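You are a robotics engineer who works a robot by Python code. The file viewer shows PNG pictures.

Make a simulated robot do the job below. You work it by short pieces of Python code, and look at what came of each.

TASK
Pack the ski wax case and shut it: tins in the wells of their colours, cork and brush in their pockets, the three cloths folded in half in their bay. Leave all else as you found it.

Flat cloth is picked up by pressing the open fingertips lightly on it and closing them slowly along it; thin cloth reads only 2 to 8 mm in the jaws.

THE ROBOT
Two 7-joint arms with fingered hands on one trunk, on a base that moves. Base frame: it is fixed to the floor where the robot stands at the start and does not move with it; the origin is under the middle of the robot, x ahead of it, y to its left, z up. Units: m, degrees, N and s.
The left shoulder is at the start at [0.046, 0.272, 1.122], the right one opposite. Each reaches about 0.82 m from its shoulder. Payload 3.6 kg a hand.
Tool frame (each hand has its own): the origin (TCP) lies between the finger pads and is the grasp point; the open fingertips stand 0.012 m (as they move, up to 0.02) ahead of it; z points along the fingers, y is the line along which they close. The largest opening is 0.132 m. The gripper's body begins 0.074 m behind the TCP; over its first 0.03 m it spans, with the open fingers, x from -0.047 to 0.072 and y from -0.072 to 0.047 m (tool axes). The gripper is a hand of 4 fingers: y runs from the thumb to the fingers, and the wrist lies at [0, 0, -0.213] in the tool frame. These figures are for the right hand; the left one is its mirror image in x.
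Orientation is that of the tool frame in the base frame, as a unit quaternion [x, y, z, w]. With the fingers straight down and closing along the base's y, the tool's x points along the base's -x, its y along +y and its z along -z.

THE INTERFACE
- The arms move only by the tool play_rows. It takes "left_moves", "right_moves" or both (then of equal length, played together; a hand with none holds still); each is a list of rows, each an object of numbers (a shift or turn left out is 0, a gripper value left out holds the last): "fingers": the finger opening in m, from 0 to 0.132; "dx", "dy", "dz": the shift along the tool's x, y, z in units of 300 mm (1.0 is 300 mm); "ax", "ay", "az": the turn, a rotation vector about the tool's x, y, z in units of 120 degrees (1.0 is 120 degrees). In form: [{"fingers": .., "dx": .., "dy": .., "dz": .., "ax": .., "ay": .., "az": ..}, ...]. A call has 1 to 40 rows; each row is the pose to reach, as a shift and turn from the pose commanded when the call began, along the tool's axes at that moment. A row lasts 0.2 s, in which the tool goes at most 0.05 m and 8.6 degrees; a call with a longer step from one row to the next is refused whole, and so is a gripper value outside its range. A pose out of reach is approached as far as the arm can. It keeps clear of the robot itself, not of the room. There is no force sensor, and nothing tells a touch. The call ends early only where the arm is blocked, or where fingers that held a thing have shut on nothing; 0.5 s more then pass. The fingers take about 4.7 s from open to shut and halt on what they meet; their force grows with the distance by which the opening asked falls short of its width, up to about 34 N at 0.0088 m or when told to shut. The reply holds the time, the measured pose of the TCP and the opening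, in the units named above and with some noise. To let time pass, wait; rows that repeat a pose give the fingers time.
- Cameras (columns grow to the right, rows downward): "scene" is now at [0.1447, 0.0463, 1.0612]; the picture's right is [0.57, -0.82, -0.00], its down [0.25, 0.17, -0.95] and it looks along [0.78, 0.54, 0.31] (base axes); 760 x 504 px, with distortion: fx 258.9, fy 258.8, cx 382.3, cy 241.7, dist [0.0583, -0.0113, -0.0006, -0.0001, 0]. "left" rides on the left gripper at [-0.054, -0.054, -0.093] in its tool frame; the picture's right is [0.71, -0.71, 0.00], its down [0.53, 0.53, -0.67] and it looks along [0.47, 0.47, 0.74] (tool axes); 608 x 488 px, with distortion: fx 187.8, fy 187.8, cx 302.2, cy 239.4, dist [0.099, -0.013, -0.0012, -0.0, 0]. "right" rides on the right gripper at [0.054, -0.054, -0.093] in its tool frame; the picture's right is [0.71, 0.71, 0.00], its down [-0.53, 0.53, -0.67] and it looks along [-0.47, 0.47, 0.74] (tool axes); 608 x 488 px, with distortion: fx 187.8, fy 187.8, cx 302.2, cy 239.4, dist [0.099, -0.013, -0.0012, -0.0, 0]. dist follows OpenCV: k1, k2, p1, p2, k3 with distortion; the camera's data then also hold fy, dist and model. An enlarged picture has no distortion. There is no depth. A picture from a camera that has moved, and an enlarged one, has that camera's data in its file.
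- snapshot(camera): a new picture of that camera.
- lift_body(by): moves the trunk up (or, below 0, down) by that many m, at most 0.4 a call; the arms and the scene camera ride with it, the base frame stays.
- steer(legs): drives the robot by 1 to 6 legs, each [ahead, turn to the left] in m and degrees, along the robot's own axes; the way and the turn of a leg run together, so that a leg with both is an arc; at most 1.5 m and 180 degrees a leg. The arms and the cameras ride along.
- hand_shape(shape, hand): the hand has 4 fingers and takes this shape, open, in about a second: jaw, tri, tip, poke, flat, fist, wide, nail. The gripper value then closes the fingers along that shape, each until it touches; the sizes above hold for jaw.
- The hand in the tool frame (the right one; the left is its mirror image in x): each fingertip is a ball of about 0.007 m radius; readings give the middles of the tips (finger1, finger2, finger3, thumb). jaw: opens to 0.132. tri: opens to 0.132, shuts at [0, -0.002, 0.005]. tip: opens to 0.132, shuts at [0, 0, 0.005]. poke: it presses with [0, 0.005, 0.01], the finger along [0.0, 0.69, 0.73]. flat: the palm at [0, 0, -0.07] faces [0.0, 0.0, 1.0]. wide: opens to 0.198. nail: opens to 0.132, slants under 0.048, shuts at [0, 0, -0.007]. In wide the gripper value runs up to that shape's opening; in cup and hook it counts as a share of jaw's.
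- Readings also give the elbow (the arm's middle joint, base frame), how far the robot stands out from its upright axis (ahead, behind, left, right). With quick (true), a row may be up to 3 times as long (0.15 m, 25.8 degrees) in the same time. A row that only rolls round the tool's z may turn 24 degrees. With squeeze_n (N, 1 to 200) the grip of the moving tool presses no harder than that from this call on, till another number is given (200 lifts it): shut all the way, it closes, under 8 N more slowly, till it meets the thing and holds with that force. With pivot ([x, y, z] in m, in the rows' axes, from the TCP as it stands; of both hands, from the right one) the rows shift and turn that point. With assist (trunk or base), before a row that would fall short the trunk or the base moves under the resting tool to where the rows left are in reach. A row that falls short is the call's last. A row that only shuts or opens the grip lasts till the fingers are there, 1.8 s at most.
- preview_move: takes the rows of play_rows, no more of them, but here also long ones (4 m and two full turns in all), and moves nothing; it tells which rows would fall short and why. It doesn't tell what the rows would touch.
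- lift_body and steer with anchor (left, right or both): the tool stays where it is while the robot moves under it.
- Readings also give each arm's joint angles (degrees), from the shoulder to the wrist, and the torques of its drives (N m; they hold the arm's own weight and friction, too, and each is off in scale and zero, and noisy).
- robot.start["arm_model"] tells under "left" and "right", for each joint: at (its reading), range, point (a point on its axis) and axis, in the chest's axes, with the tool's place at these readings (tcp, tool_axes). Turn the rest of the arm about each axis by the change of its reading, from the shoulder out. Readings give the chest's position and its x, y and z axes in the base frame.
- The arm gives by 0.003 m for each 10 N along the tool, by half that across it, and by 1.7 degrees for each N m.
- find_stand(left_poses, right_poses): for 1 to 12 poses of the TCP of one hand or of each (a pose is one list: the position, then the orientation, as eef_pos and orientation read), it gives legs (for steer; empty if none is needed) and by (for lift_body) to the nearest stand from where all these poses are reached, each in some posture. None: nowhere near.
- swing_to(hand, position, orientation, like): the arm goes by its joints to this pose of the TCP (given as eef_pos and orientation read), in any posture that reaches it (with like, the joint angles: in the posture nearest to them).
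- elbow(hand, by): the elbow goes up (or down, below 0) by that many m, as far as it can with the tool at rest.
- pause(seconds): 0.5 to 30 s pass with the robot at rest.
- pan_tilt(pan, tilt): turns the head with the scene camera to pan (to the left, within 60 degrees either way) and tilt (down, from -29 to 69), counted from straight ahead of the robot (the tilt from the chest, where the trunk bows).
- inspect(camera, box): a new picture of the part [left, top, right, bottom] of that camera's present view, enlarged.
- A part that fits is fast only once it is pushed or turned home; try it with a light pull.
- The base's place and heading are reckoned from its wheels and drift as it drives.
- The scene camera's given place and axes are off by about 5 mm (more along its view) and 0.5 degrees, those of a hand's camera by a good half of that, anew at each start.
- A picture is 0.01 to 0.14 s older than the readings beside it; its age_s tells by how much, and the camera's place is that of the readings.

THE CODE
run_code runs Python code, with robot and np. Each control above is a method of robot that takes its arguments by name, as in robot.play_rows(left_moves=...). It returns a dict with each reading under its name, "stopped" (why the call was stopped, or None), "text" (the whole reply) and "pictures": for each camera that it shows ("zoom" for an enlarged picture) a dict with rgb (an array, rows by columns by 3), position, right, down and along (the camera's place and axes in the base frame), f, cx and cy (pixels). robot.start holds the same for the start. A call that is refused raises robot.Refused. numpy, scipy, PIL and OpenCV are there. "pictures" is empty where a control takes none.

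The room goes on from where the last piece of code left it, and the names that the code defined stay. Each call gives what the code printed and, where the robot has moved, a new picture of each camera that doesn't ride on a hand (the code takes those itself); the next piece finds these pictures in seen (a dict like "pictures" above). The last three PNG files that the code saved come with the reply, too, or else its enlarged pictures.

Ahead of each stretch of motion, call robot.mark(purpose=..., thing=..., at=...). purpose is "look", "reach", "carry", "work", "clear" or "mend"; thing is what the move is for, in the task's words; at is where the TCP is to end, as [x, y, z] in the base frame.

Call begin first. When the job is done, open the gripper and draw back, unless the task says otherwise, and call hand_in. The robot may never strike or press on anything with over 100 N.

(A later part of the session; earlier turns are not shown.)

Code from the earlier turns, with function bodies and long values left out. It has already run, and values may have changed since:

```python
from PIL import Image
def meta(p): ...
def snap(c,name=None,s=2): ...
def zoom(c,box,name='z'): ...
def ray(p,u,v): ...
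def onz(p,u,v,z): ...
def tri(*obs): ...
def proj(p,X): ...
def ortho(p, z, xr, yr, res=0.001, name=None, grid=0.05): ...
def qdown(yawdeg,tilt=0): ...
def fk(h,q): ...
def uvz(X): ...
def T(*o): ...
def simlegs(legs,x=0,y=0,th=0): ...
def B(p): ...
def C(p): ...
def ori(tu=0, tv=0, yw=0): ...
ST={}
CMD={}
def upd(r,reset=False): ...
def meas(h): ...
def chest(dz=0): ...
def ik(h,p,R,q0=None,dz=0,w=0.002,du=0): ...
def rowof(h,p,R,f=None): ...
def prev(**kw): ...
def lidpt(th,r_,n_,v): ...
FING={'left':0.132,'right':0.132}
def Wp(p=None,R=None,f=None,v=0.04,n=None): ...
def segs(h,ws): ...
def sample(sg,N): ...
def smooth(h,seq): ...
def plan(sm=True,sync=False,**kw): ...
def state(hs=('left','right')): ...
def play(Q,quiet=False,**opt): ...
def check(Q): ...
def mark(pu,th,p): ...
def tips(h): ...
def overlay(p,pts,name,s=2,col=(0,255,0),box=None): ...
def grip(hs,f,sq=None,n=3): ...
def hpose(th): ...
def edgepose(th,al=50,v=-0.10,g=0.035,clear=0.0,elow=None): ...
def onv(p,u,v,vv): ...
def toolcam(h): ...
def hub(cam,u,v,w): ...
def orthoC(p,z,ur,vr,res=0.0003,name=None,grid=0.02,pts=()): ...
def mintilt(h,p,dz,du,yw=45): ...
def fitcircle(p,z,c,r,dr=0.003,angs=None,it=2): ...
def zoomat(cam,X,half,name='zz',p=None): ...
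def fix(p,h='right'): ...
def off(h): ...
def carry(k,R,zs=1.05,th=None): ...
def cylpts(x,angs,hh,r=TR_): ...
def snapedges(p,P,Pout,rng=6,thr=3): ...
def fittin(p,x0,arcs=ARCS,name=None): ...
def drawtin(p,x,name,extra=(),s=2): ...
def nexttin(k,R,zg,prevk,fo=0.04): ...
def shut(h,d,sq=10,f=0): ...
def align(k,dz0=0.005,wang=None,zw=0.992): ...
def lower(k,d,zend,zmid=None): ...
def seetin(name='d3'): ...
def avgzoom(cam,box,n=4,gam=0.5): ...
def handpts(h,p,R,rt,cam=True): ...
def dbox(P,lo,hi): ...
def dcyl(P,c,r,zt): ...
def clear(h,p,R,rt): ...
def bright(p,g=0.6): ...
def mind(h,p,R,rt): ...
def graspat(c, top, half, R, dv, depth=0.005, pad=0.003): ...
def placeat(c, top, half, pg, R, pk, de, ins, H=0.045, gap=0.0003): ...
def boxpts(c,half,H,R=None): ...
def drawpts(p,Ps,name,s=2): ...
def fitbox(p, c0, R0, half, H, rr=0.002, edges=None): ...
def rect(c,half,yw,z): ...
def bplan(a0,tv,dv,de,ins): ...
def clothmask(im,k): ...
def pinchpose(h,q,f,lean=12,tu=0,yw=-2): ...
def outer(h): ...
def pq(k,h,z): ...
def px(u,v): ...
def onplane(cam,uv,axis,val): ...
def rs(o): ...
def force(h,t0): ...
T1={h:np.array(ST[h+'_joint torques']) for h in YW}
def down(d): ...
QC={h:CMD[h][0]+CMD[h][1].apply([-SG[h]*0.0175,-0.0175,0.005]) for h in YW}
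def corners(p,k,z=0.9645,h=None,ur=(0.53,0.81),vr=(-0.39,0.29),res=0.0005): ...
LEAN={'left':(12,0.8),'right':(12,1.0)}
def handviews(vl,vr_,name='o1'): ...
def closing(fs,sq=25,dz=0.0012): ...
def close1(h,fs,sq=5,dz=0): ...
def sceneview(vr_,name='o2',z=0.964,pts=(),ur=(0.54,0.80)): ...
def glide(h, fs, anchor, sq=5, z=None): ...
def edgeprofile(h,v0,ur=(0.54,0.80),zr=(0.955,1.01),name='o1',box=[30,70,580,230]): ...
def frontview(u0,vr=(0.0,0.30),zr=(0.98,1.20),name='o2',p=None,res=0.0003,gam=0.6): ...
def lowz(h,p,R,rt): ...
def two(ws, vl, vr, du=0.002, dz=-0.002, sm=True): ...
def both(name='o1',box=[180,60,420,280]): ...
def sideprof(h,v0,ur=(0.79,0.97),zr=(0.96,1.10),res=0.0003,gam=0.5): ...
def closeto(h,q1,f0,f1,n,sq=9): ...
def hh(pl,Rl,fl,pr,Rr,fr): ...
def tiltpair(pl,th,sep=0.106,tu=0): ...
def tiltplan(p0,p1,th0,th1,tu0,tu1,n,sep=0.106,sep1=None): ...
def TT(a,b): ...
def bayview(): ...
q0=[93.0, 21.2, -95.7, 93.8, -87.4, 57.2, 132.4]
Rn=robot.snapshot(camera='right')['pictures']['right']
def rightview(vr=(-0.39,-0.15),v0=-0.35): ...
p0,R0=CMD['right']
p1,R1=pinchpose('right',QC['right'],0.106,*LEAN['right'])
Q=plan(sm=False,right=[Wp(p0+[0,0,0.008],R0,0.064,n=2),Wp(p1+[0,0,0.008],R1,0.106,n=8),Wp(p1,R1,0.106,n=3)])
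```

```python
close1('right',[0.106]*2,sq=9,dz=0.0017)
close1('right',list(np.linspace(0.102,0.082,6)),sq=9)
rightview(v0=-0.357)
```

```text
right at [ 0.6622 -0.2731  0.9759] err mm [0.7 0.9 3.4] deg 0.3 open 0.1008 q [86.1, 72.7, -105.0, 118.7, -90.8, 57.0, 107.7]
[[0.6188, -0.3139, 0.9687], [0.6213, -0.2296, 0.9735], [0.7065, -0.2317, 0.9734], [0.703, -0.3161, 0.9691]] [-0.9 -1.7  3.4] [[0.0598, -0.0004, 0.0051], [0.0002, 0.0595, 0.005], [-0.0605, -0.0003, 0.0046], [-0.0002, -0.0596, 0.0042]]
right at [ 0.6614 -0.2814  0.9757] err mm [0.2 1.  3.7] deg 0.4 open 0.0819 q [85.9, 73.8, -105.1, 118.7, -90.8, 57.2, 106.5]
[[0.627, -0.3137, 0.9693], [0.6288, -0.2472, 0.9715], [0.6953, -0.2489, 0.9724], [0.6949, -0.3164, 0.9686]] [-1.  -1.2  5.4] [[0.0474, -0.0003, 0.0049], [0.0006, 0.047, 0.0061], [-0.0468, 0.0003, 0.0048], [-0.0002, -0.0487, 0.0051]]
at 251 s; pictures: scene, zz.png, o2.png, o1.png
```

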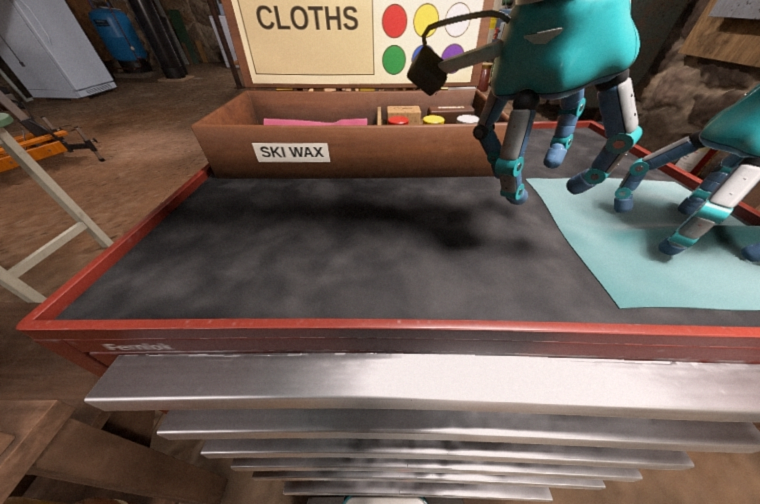

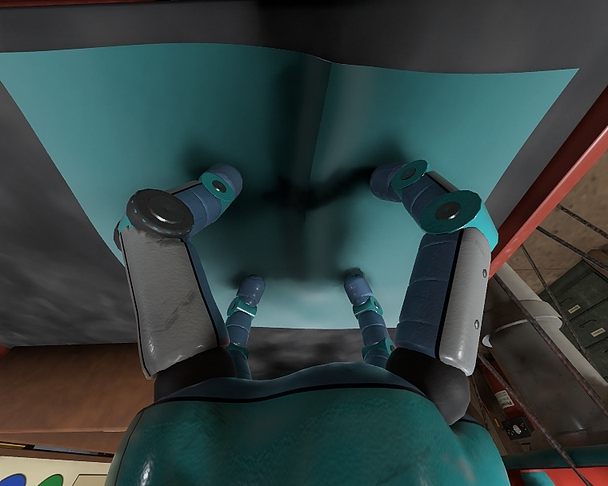

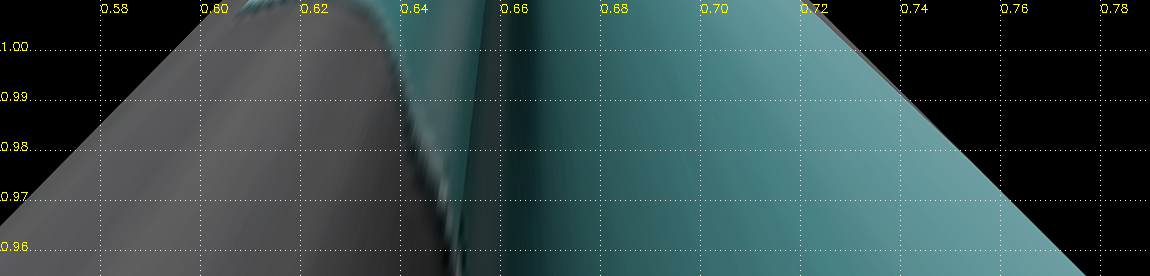

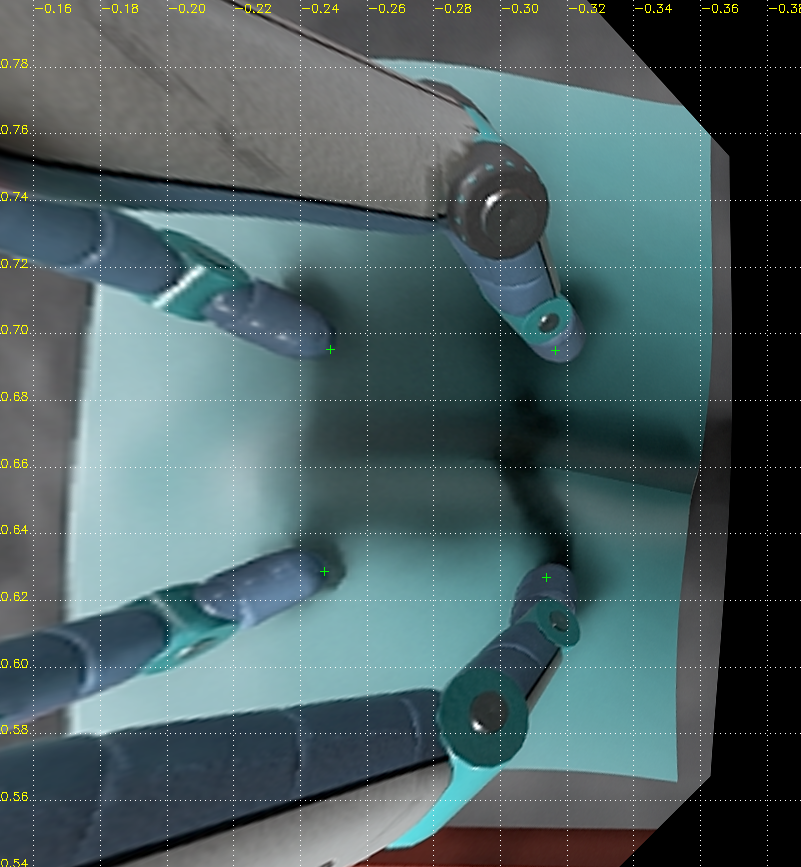

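```python
def closelean(h,q1,f0,f1,l1,n,sq=9):
    q0=QC[h].copy();q1=np.array(q1,float);l0=np.array(LEAN[h],float);l1=np.array(l1,float);seq=[]
    for i in range(1,n+1):
        s=i/n;f=f0+(f1-f0)*s;seq.append((*pinchpose(h,q0+(q1-q0)*s,max(f,0.004),*(l0+(l1-l0)*s)),f))
    QC[h]=q1;LEAN[h]=tuple(l1);r=play({h:seq},squeeze_n=sq);print(np.round(tips(h),4).tolist(),force(h,T1[h]),ST[h+'_opening']);return r
print(QC['right'])
r=closelean('right',[0.659,-0.315,0.9653],0.082,0.056,(7,0),7)
rightview(v0=-0.36)
```

```text
[ 0.66   -0.316   0.9651]
STOPPED: stopped in row 7 (right hand): the held thing left the tool; the commanded pose is now the measured one []
right at [ 0.6599 -0.2907  0.9774] err mm [0.  0.3 4.1] deg 0.5 open 0.0568 q [84.2, 77.4, -104.3, 118.4, -87.9, 54.3, 101.3]
[[0.6339, -0.3135, 0.9703], [0.6372, -0.2653, 0.9752], [0.6849, -0.2671, 0.9749], [0.6843, -0.3165, 0.9688]] [-0.9 -0.4  2.7] 0.0568
at 253 s; pictures: scene, zz.png, o2.png, o1.png
```

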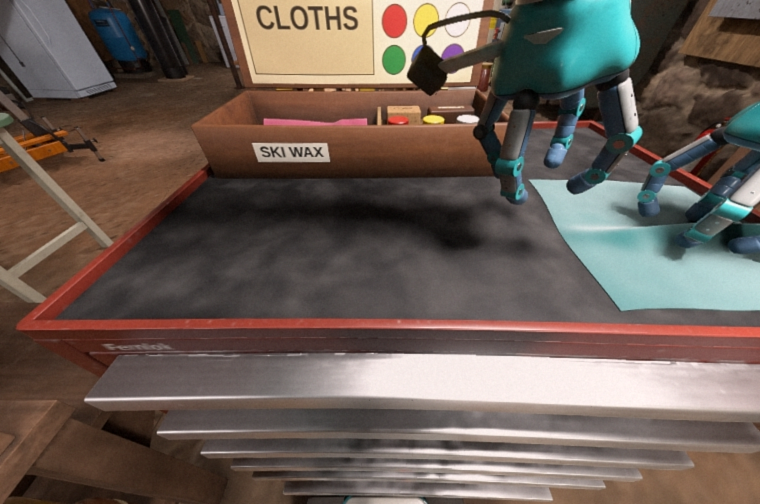

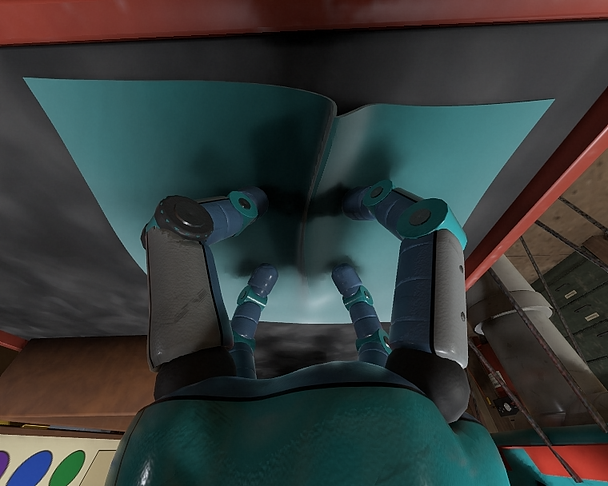

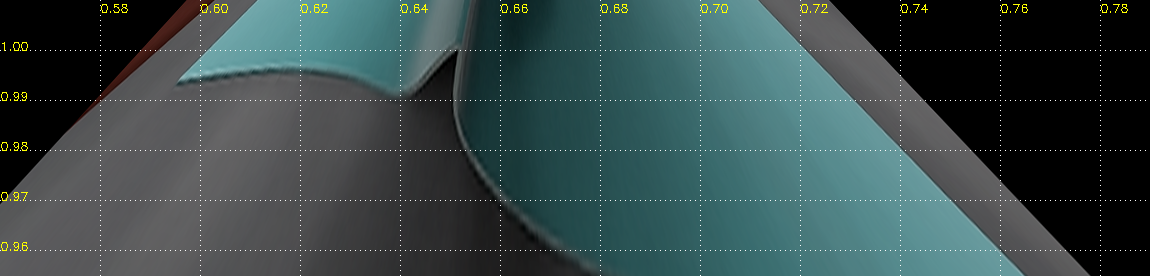

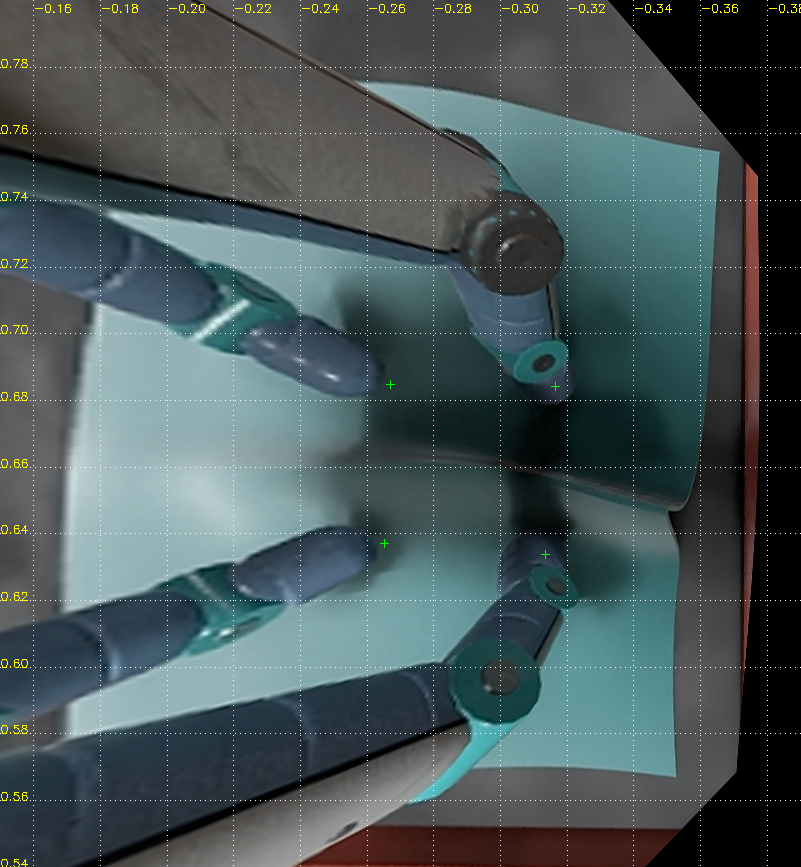

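```python
FING['right']=0.0568;QC['right']=np.array([0.659,-0.315,0.9688]);LEAN['right']=(7,0)
r=closelean('right',[0.6565,-0.315,0.9688],0.0568,0.0,(8,0),11)
rightview(v0=-0.355);Rz=avgzoom('right',[200,90,400,270],2,0.7)
```

```text
right at [ 0.6577 -0.3095  0.9762] err mm [ 0.9 -0.1  1.6] deg 0.4 open 0.0054 q [82.6, 80.9, -104.1, 118.0, -86.5, 52.8, 96.3]
[[0.6507, -0.3141, 0.9686], [0.6542, -0.304, 0.9717], [0.6713, -0.2957, 0.9732], [0.6635, -0.316, 0.9701]] [-0.9 -0.3  6.8] 0.0054
at 256 s; pictures: scene, o2.png, o1.png, zz.png
```

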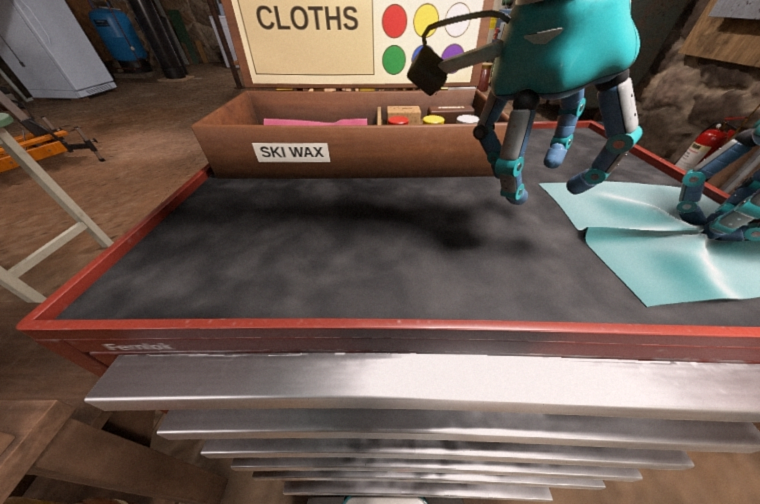

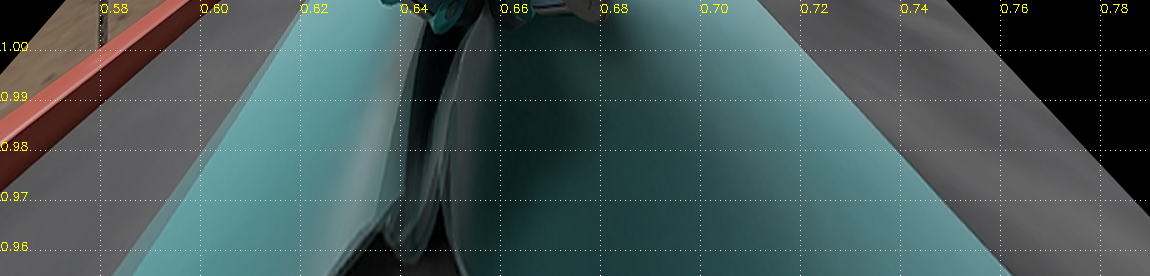

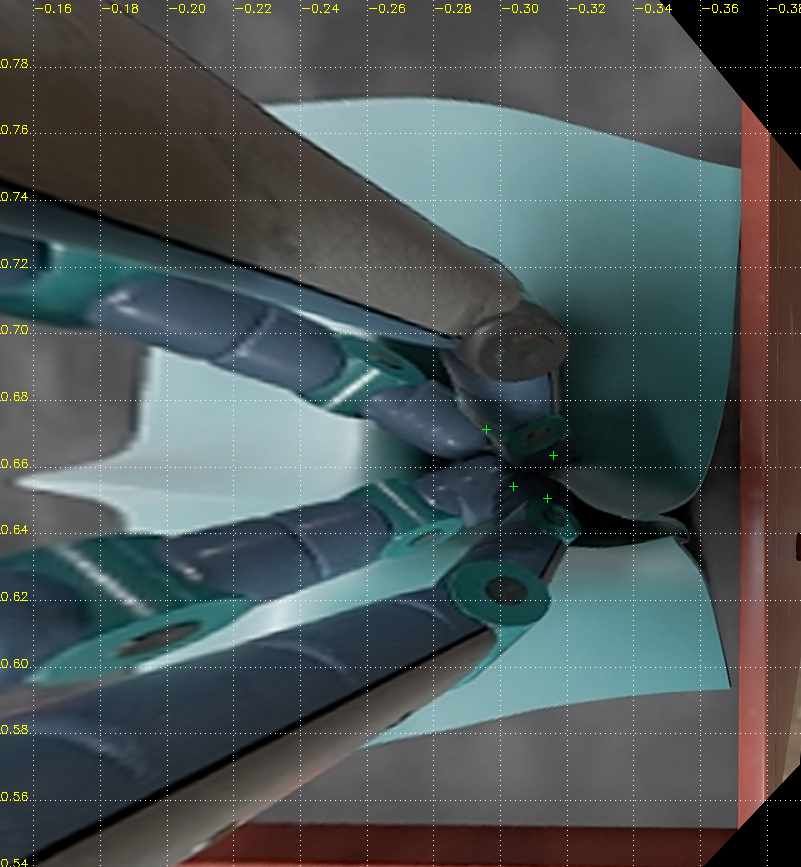

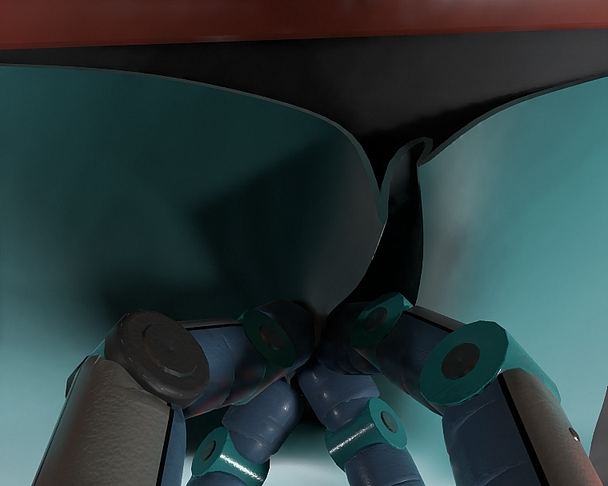

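```python
la=avgzoom('left',[220,230,380,380],3,0.7);S=avgzoom('scene',[520,160,760,320],2,0.8);Rz=avgzoom('right',[255,170,345,290],3,0.5)
Image.fromarray(np.hstack([la['rgb'],Rz['rgb']])).save('o1.png');Image.fromarray(S['rgb']).save('o2.png');print(ST['right_fingertips'])
```

```text
[[0.0089, 0.0007, 0.0068], [-0.0007, 0.0059, 0.0052], [-0.019, 0.0005, 0.005], [0.0007, -0.0093, 0.0052]]
at 256 s; pictures: zz.png, o1.png, o2.png
```

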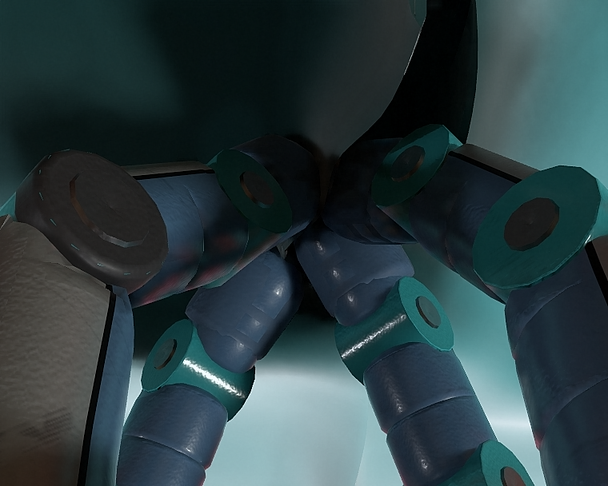

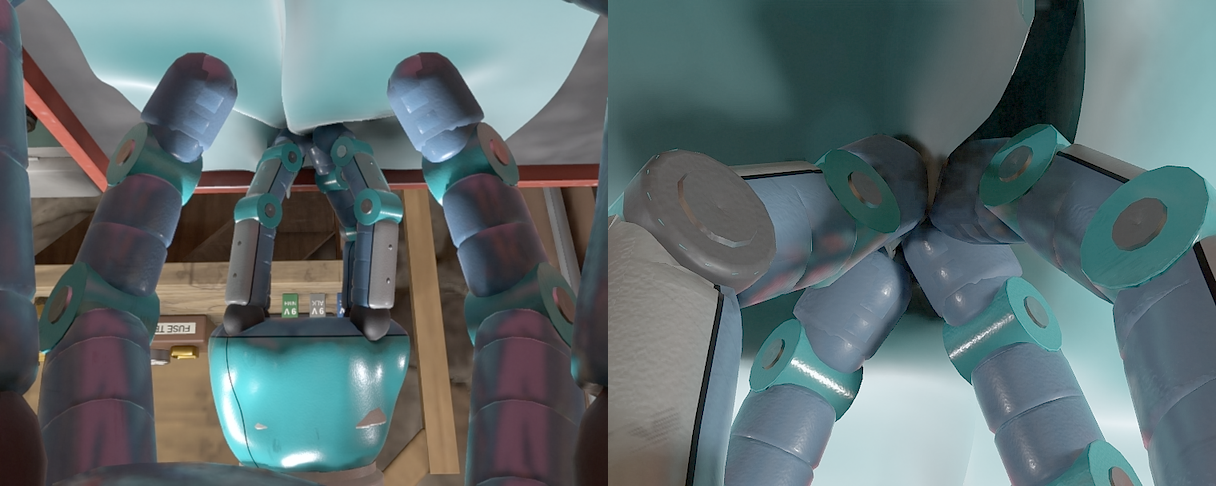

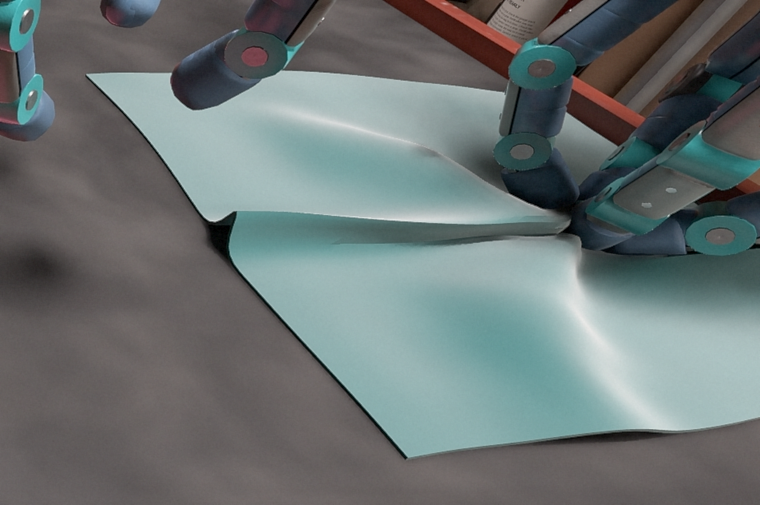

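```python
Lz=fix(avgzoom('left',[200,150,400,330],3,0.9),'left');Image.fromarray(Lz['rgb']).resize((1216,972)).save('o1.png')
Ln=robot.snapshot(camera='left')['pictures']['left'];orthoC(bright(fix(Ln,'left'),1.0),0.9645,(0.54,0.80),(-0.38,-0.12),0.0003,'o2',0.02,[]);print(C(Ln['position']))
```

```text
[ 0.6665889  -0.02367963  1.0993    ]
at 256 s; pictures: zz.png, o1.png, o2.png
```

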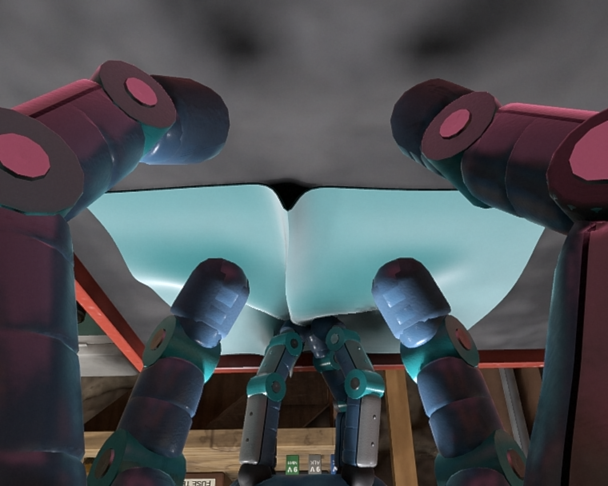

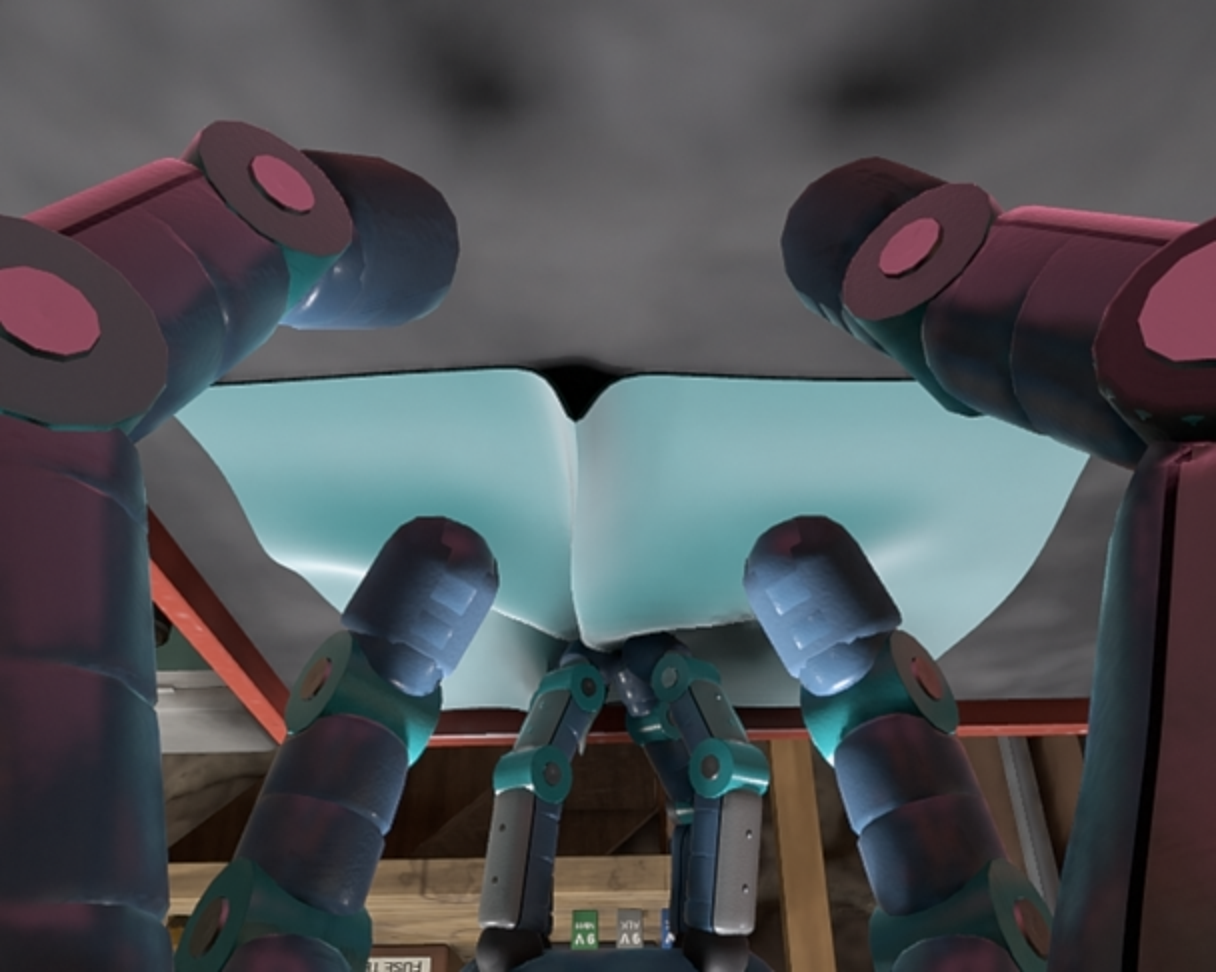

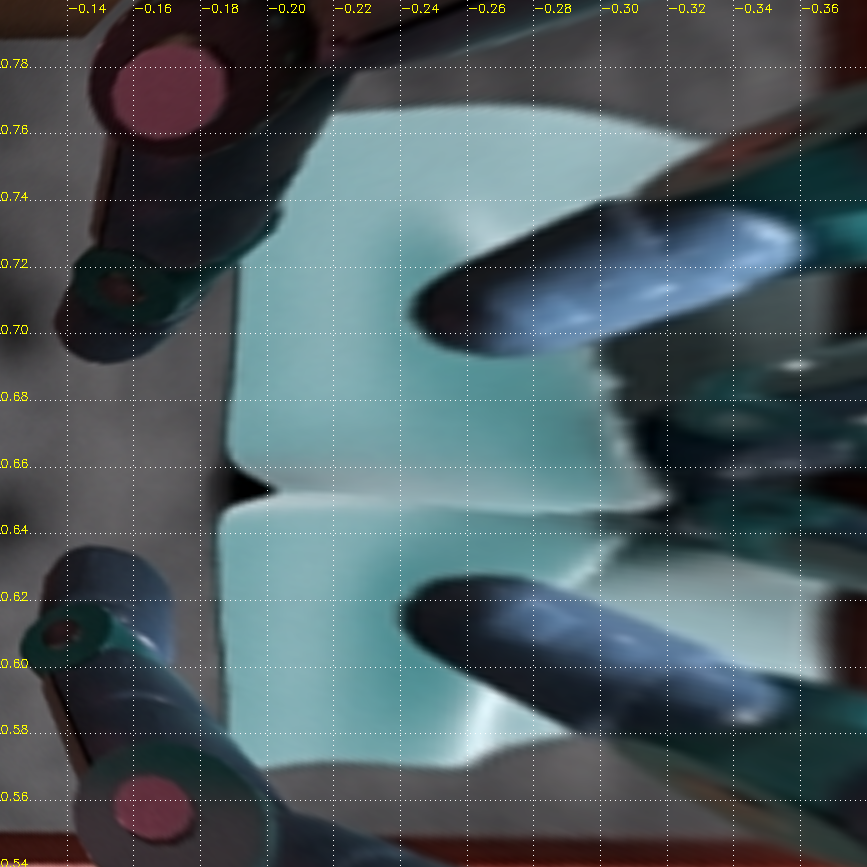

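```python
pr,Rr=CMD['right']
mark('mend','teal cloth',pr+[0,0,0.022])
r=play(plan(right=[Wp(pr+[0,-0.003,0.022],Rr,v=0.008)]),squeeze_n=9);print(ST['right_fingertips'])
la=avgzoom('left',[200,150,400,330],2,0.9);S=avgzoom('scene',[520,160,760,320],2,0.8);Rz=avgzoom('right',[200,90,400,270],2,0.6)
Image.fromarray(np.hstack([la['rgb'],Rz['rgb']])).save('o1.png');Image.fromarray(S['rgb']).save('o2.png')
```

```text
right at [ 0.6573 -0.3126  0.9959] err mm [ 0.6 -0.2 -0.7] deg 0.4 open 0.0054 q [84.4, 83.1, -102.8, 119.1, -84.1, 55.2, 95.0]
[[0.0084, -0.0002, 0.0055], [-0.0004, 0.0031, 0.0065], [-0.0145, 0.001, 0.0036], [0.0007, -0.0093, 0.0052]]
at 258 s; pictures: scene, zz.png, o1.png, o2.png
```

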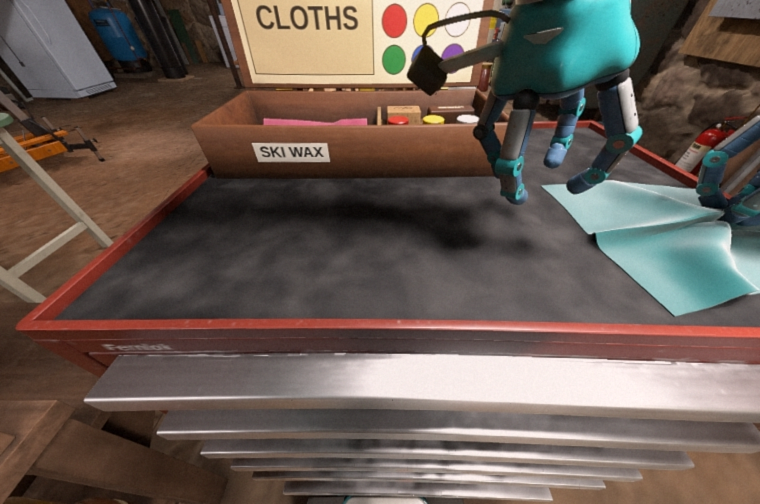

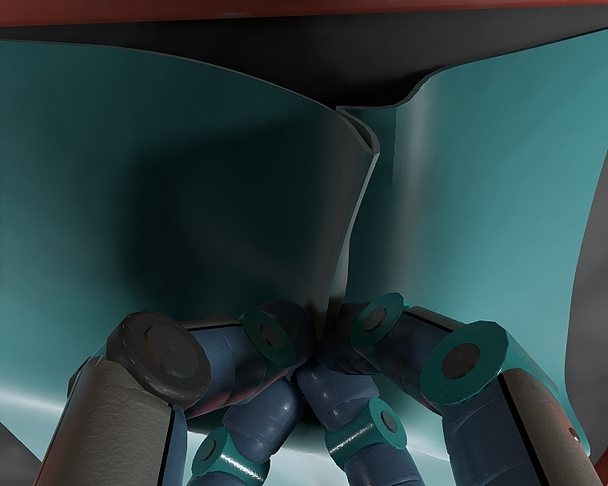

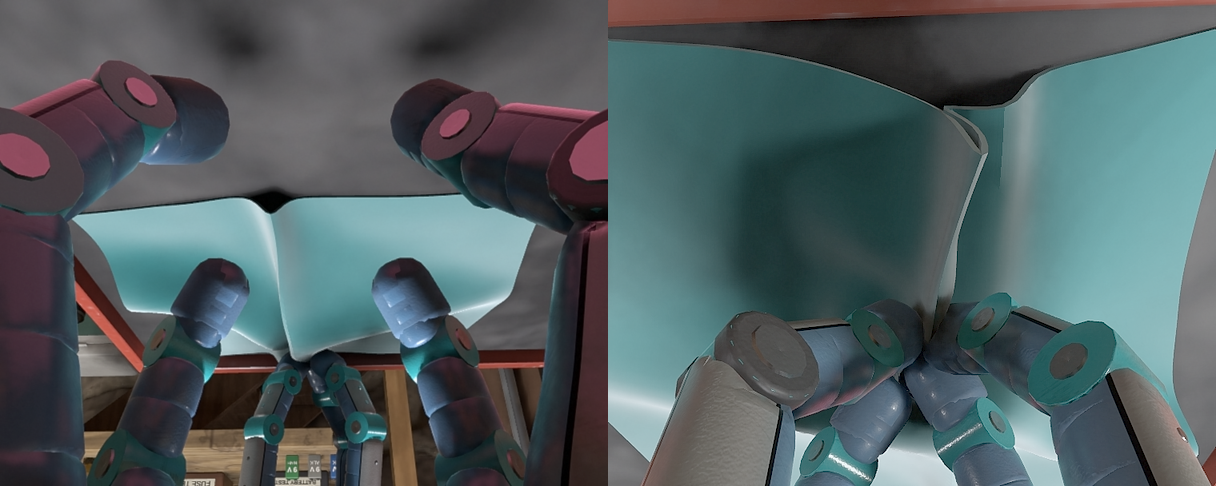

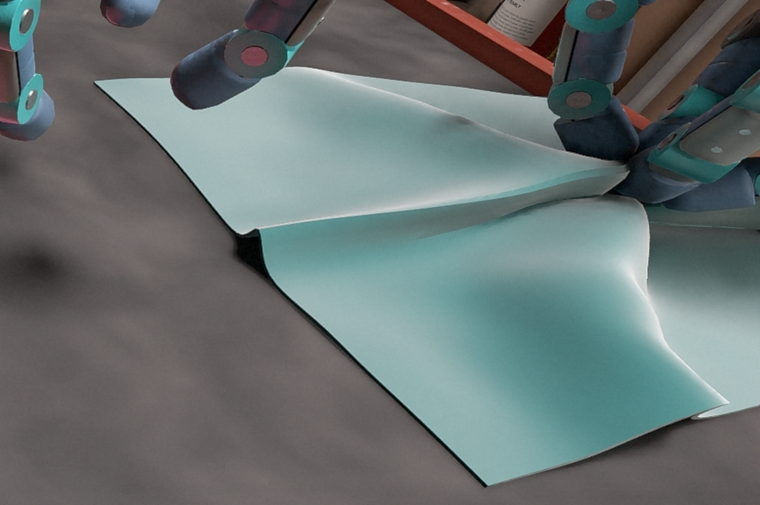

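```python
Lz=fix(avgzoom('left',[200,150,400,330],3,0.9),'left');S=avgzoom('scene',[520,160,760,320],2,0.8)
S2=dict(S);S2['position']=B(C(S['position'])+[0.006,0.009,0])
for a,b in [((259,229),(272,213)),((95,81),(535,200)),((240,235),(292,199)),((272,279),(250,198))]:
    X,e=tri((S2,*a),(Lz,*b));print(np.round(C(X),4),e)
Ln=robot.snapshot(camera='left')['pictures']['left'];orthoC(bright(fix(Ln,'left'),1.0),0.9645,(0.54,0.80),(-0.38,-0.12),0.0003,'o2',0.02,[]);
pr=CMD['right'][0]
for lr in (8,18,26):
  for ln in (18,24):
    for f in (0.04,0.03,0.004):
        p,R=pinchpose('left',[0.646,-0.224,0.9675],f,ln,0);print(lr,ln,f,np.round(p,3),hh(p,R,f,pr,ori(0,lr,43),0.004),ik('left',p,R,q0),lowz('left',p,R,f/2+0.007),lowz('right',pr,ori(0,lr,43),0.009))
```

```text
[ 0.6492 -0.179   0.9798] [0.003 0.003]
[ 0.7406 -0.1686  0.9818] [0.0052 0.0052]
[ 0.6563 -0.1817  0.9713] [0.0031 0.0031]
[ 0.6397 -0.1848  0.9674] [0.0035 0.0035]
8 18 0.04 [ 0.645 -0.241  0.978] 6.6 (array([ 94., -20., -86.,  39., -80.,  59., 117.]), np.float64(0.0), np.float64(0.0)) 0.9603 0.9838
8 18 0.03 [ 0.645 -0.237  0.977] 12.6 (array([ 94., -19., -86.,  41., -80.,  59., 118.]), np.float64(0.0), np.float64(0.0)) 0.9603 0.9838
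8 18 0.004 [ 0.646 -0.229  0.974] 28.5 (array([ 94., -17., -87.,  45., -81.,  58., 120.]), np.float64(0.0), np.float64(0.0)) 0.9604 0.9838
8 24 0.04 [ 0.645 -0.239  0.98 ] 12.2 (array([ 92., -14., -87.,  50., -83.,  52., 121.]), np.float64(0.0), np.float64(0.0)) 0.9602 0.9838
8 24 0.03 [ 0.645 -0.236  0.978] 18.0 (array([ 92., -13., -87.,  51., -83.,  52., 122.]), np.float64(0.0), np.float64(0.0)) 0.9603 0.9838
8 24 0.004 [ 0.646 -0.228  0.975] 33.5 (array([ 91., -11., -88.,  54., -84.,  51., 123.]), np.float64(0.0), np.float64(0.0)) 0.9604 0.9838
18 18 0.04 [ 0.645 -0.241  0.978] 13.9 (array([ 94., -20., -86.,  39., -80.,  59., 117.]), np.float64(0.0), np.float64(0.0)) 0.9603 0.9828
18 18 0.03 [ 0.645 -0.237  0.977] 19.5 (array([ 94., -19., -86.,  41., -80.,  59., 118.]), np.float64(0.0), np.float64(0.0)) 0.9603 0.9828
18 18 0.004 [ 0.646 -0.229  0.974] 34.5 (array([ 94., -17., -87.,  45., -81.,  58., 120.]), np.float64(0.0), np.float64(0.0)) 0.9604 0.9828
18 24 0.04 [ 0.645 -0.239  0.98 ] 20.0 (array([ 92., -14., -87.,  50., -83.,  52., 121.]), np.float64(0.0), np.float64(0.0)) 0.9602 0.9828
18 24 0.03 [ 0.645 -0.236  0.978] 25.6 (array([ 92., -13., -87.,  51., -83.,  52., 122.]), np.float64(0.0), np.float64(0.0)) 0.9603 0.9828
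18 24 0.004 [ 0.646 -0.228  0.975] 40.0 (array([ 91., -11., -88.,  54., -84.,  51., 123.]), np.float64(0.0), np.float64(0.0)) 0.9604 0.9828
26 18 0.04 [ 0.645 -0.241  0.978] 18.5 (array([ 94., -20., -86.,  39., -80.,  59., 117.]), np.float64(0.0), np.float64(0.0)) 0.9603 0.9823
26 18 0.03 [ 0.645 -0.237  0.977] 24.2 (array([ 94., -19., -86.,  41., -80.,  59., 118.]), np.float64(0.0), np.float64(0.0)) 0.9603 0.9823
26 18 0.004 [ 0.646 -0.229  0.974] 38.2 (array([ 94., -17., -87.,  45., -81.,  58., 120.]), np.float64(0.0), np.float64(0.0)) 0.9604 0.9823
26 24 0.04 [ 0.645 -0.239  0.98 ] 22.8 (array([ 92., -14., -87.,  50., -83.,  52., 121.]), np.float64(0.0), np.float64(0.0)) 0.9602 0.9823
26 24 0.03 [ 0.645 -0.236  0.978] 29.3 (array([ 92., -13., -87.,  51., -83.,  52., 122.]), np.float64(0.0), np.float64(0.0)) 0.9603 0.9823
26 24 0.004 [ 0.646 -0.228  0.975] 43.9 (array([ 91., -11., -88.,  54., -84.,  51., 123.]), np.float64(0.0), np.float64(0.0)) 0.9604 0.9823
at 258 s; pictures: zz.png, o2.png
```

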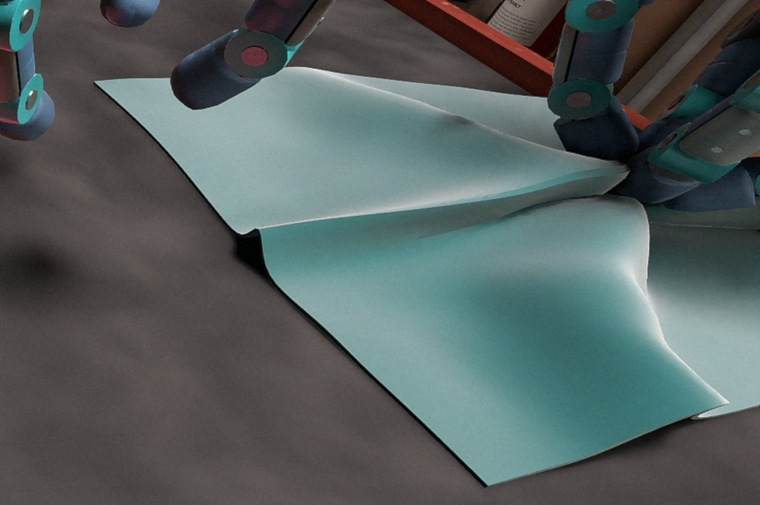

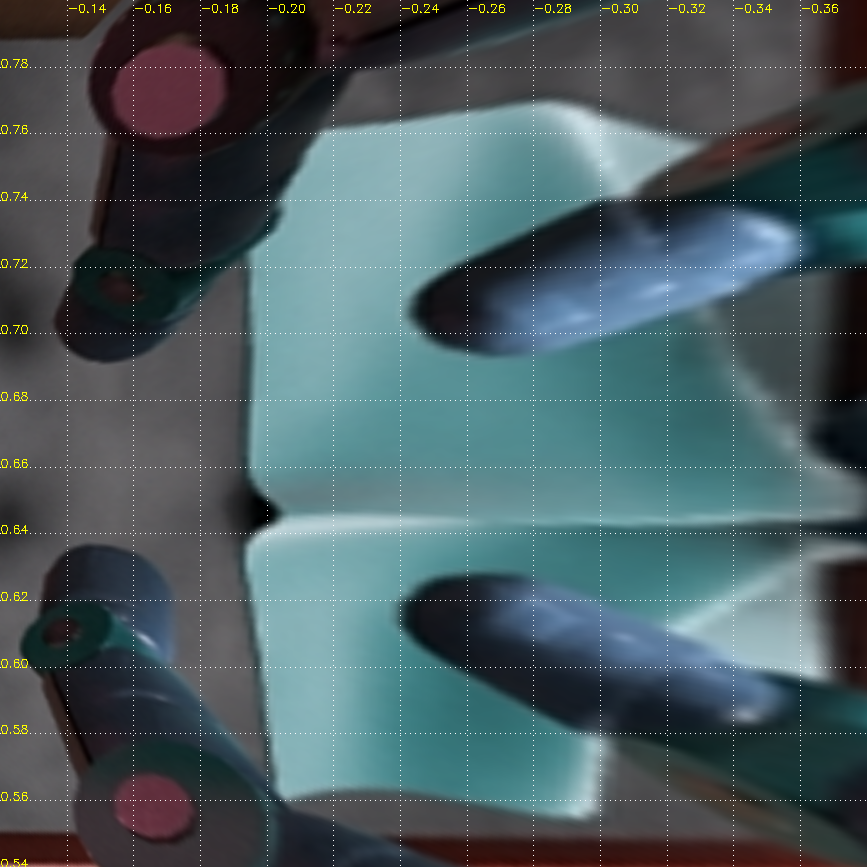

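```python
LEAN['left']=(20,0);QC['left']=np.array([0.646,-0.217,0.9725])
pl,Rl=pinchpose('left',QC['left'],0.042,*LEAN['left'])
Q=plan(left=[Wp(pl+[0,0.016,0.026],Rl,0.042,v=0.024),Wp(pl,Rl,0.042,v=0.01)])
print([hh(q[0],q[1],q[2],*CMD['right'],0.004) for q in Q['left']])
if check(Q):
    mark('reach','teal cloth',pl);r=play(Q,squeeze_n=9);T1['left']=np.array(ST['left_joint torques']);print(np.round(tips('left'),4).tolist())
    Ln=robot.snapshot(camera='left')['pictures']['left'];orthoC(bright(fix(Ln,'left'),1.0),0.9645,(0.54,0.80),(-0.33,-0.15),0.0003,'o2',0.02,[t[:2] for t in tips('left')]);
    la=avgzoom('left',[200,110,400,290],2,0.9);S=avgzoom('scene',[520,160,760,320],2,0.8);Image.fromarray(la['rgb']).save('o1.png')
```

```text
[np.float64(114.9), np.float64(99.7), np.float64(79.4), np.float64(59.4), np.float64(41.3), np.float64(28.7), np.float64(22.0), np.float64(17.5), np.float64(14.2), np.float64(13.1)]
preview(10): left hand would fall short: row 4, 5, 6, 7, 8, 9, 10 (row 4: the arm would meet the robot's body; short by 0.011 m and 1.0 degrees; no clear posture reaches the last pose from here; it does with the tool turned by [-19.0, -23.0, 7.0] degrees about the base axes; with assist the robot looks for a place from which the rows are in reach)
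at 258 s; pictures: scene
```

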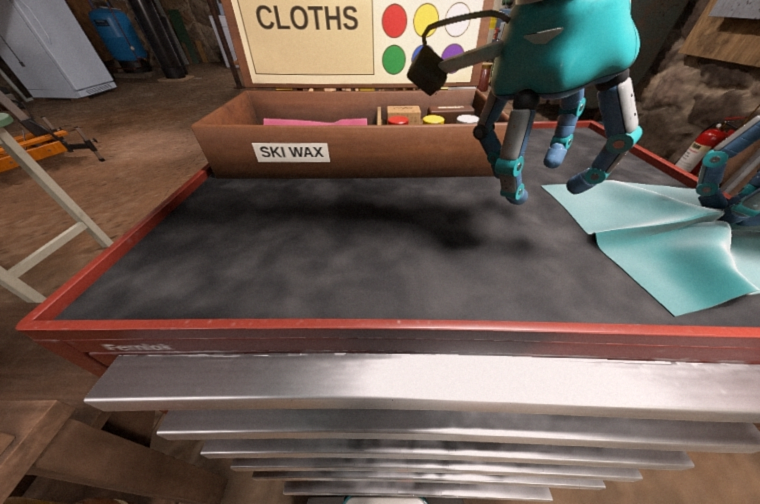

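```python
def pv(h,p,R):
    t=robot.preview_move(**{h+'_moves':[rowof(h,np.array(p),R)]})['text'];return '\n'.join(l for l in t.split('\n') if 'fingertips at' not in l)[:230]
for vq in (-0.217,):
  for ln,tu in [(30,0),(36,0),(42,0),(50,0),(25,15),(32,15),(20,25),(30,25)]:
    p,R=pinchpose('left',[0.646,vq,0.975],0.036,ln,tu);print(vq,ln,tu,lowz('left',p,R,0.025),pv('left',p,R))
for vq in (-0.12,-0.15,-0.17,-0.19):
    p,R=pinchpose('left',[0.66,vq,0.97],0.04,18,0);print(vq,pv('left',p,R))
```

```text
-0.217 30 0 0.9677 left hand would fall short: row 1 (row 1: the arm would meet the robot's body; short by 0.019 m and 2.0 degrees; the last pose is in reach with the trunk moved by -0.35 m; with assist the robot looks for a place from which the row
-0.217 36 0 0.9676 every row is in reach
-0.217 42 0 0.9676 every row is in reach
-0.217 50 0 0.9675 every row is in reach
-0.217 25 15 0.9633 left hand would fall short: row 1 (row 1: the arm would meet the robot's body; short by 0.04 m and 6.0 degrees; the last pose is in reach with the trunk moved by -0.4 m; with assist the robot looks for a place from which the rows 
-0.217 32 15 0.9633 every row is in reach
-0.217 20 25 0.9605 left hand would fall short: row 1 (row 1: the arm would meet the robot's body; short by 0.05 m and 10.0 degrees; no clear posture reaches the last pose from here; it does with the tool turned by [-27.0, -6.0, -13.0] degrees about 
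-0.217 30 25 0.9606 left hand would fall short: row 1 (row 1: the arm would meet the robot's body; short by 0.016 m and 4.0 degrees; the last pose is in reach with the trunk moved by -0.3 m; with assist the robot looks for a place from which the rows
-0.12 every row is in reach
-0.15 every row is in reach
-0.17 left hand would fall short: row 1 (row 1: the arm would meet the robot's body; short by 0.01 m and 0.0 degrees; no clear posture reaches the last pose from here; it does with the base 0.1 m ahead and 0.0 to the left and the trunk 
-0.19 left hand would fall short: row 1 (row 1: the arm would meet the robot's body; short by 0.05 m and 2.0 degrees; no clear posture reaches the last pose from here; it does with the tool turned by [-15.0, -2.0, 0.0] degrees about the
at 258 s; pictures: scene
```

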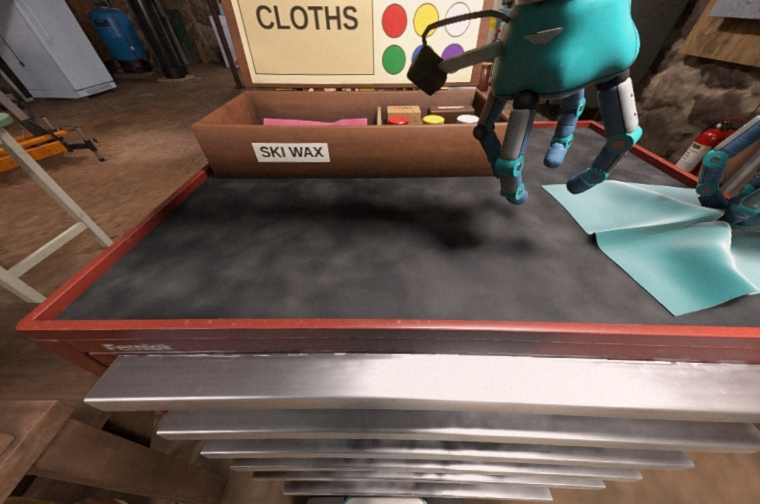

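```python
LEAN['left']=(37,0);QC['left']=np.array([0.646,-0.218,0.9725])
pl,Rl=pinchpose('left',QC['left'],0.04,*LEAN['left'])
Q=plan(left=[Wp([0.658,-0.165,1.02],ori(0,-30,133),0.042,v=0.02),Wp(pl+[0,0.012,0.02],Rl,0.04,v=0.02),Wp(pl,Rl,0.04,v=0.01)])
print([hh(q[0],q[1],q[2],*CMD['right'],0.004) for q in Q['left']],[lowz('left',q[0],q[1],0.027) for q in Q['left']])
P,rad=handpts('left',pl,Rl,0.027);print(P[-1])
if check(Q):
    mark('reach','teal cloth',pl);r=play(Q,squeeze_n=9);T1['left']=np.array(ST['left_joint torques']);print(np.round(tips('left'),4).tolist())
    Ln=robot.snapshot(camera='left')['pictures']['left'];orthoC(bright(fix(Ln,'left'),1.0),0.9645,(0.54,0.80),(-0.33,-0.15),0.0003,'o2',0.02,[t[:2] for t in tips('left')]);
    la=avgzoom('left',[200,110,400,290],2,0.9);S=avgzoom('scene',[520,160,760,320],2,0.8);Image.fromarray(la['rgb']).save('o1.png')
```

```text
[np.float64(116.3), np.float64(105.5), np.float64(90.8), np.float64(75.5), np.float64(59.5), np.float64(45.1), np.float64(35.4), np.float64(31.0), np.float64(28.9), np.float64(28.2)] [np.float64(1.0122), np.float64(1.0076), np.float64(1.0018), np.float64(0.9966), np.float64(0.9919), np.float64(0.9869), np.float64(0.9806), np.float64(0.9731), np.float64(0.9671), np.float64(0.9651)]
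[ 0.64829502 -0.10111877  1.01840219]
preview(10): every row is in reach
left at [ 0.6461 -0.2302  0.9871] err mm [ 0.8  0.1 -0.9] deg 0.2 open 0.0397 q [90.1, -3.2, -90.5, 66.7, -86.1, 35.6, 128.2]
[[0.6276, -0.2169, 0.9716], [0.6262, -0.2476, 0.9935], [0.6645, -0.2492, 0.9936], [0.6658, -0.219, 0.9712]]
at 260 s; pictures: scene, o2.png, zz.png, o1.png
```

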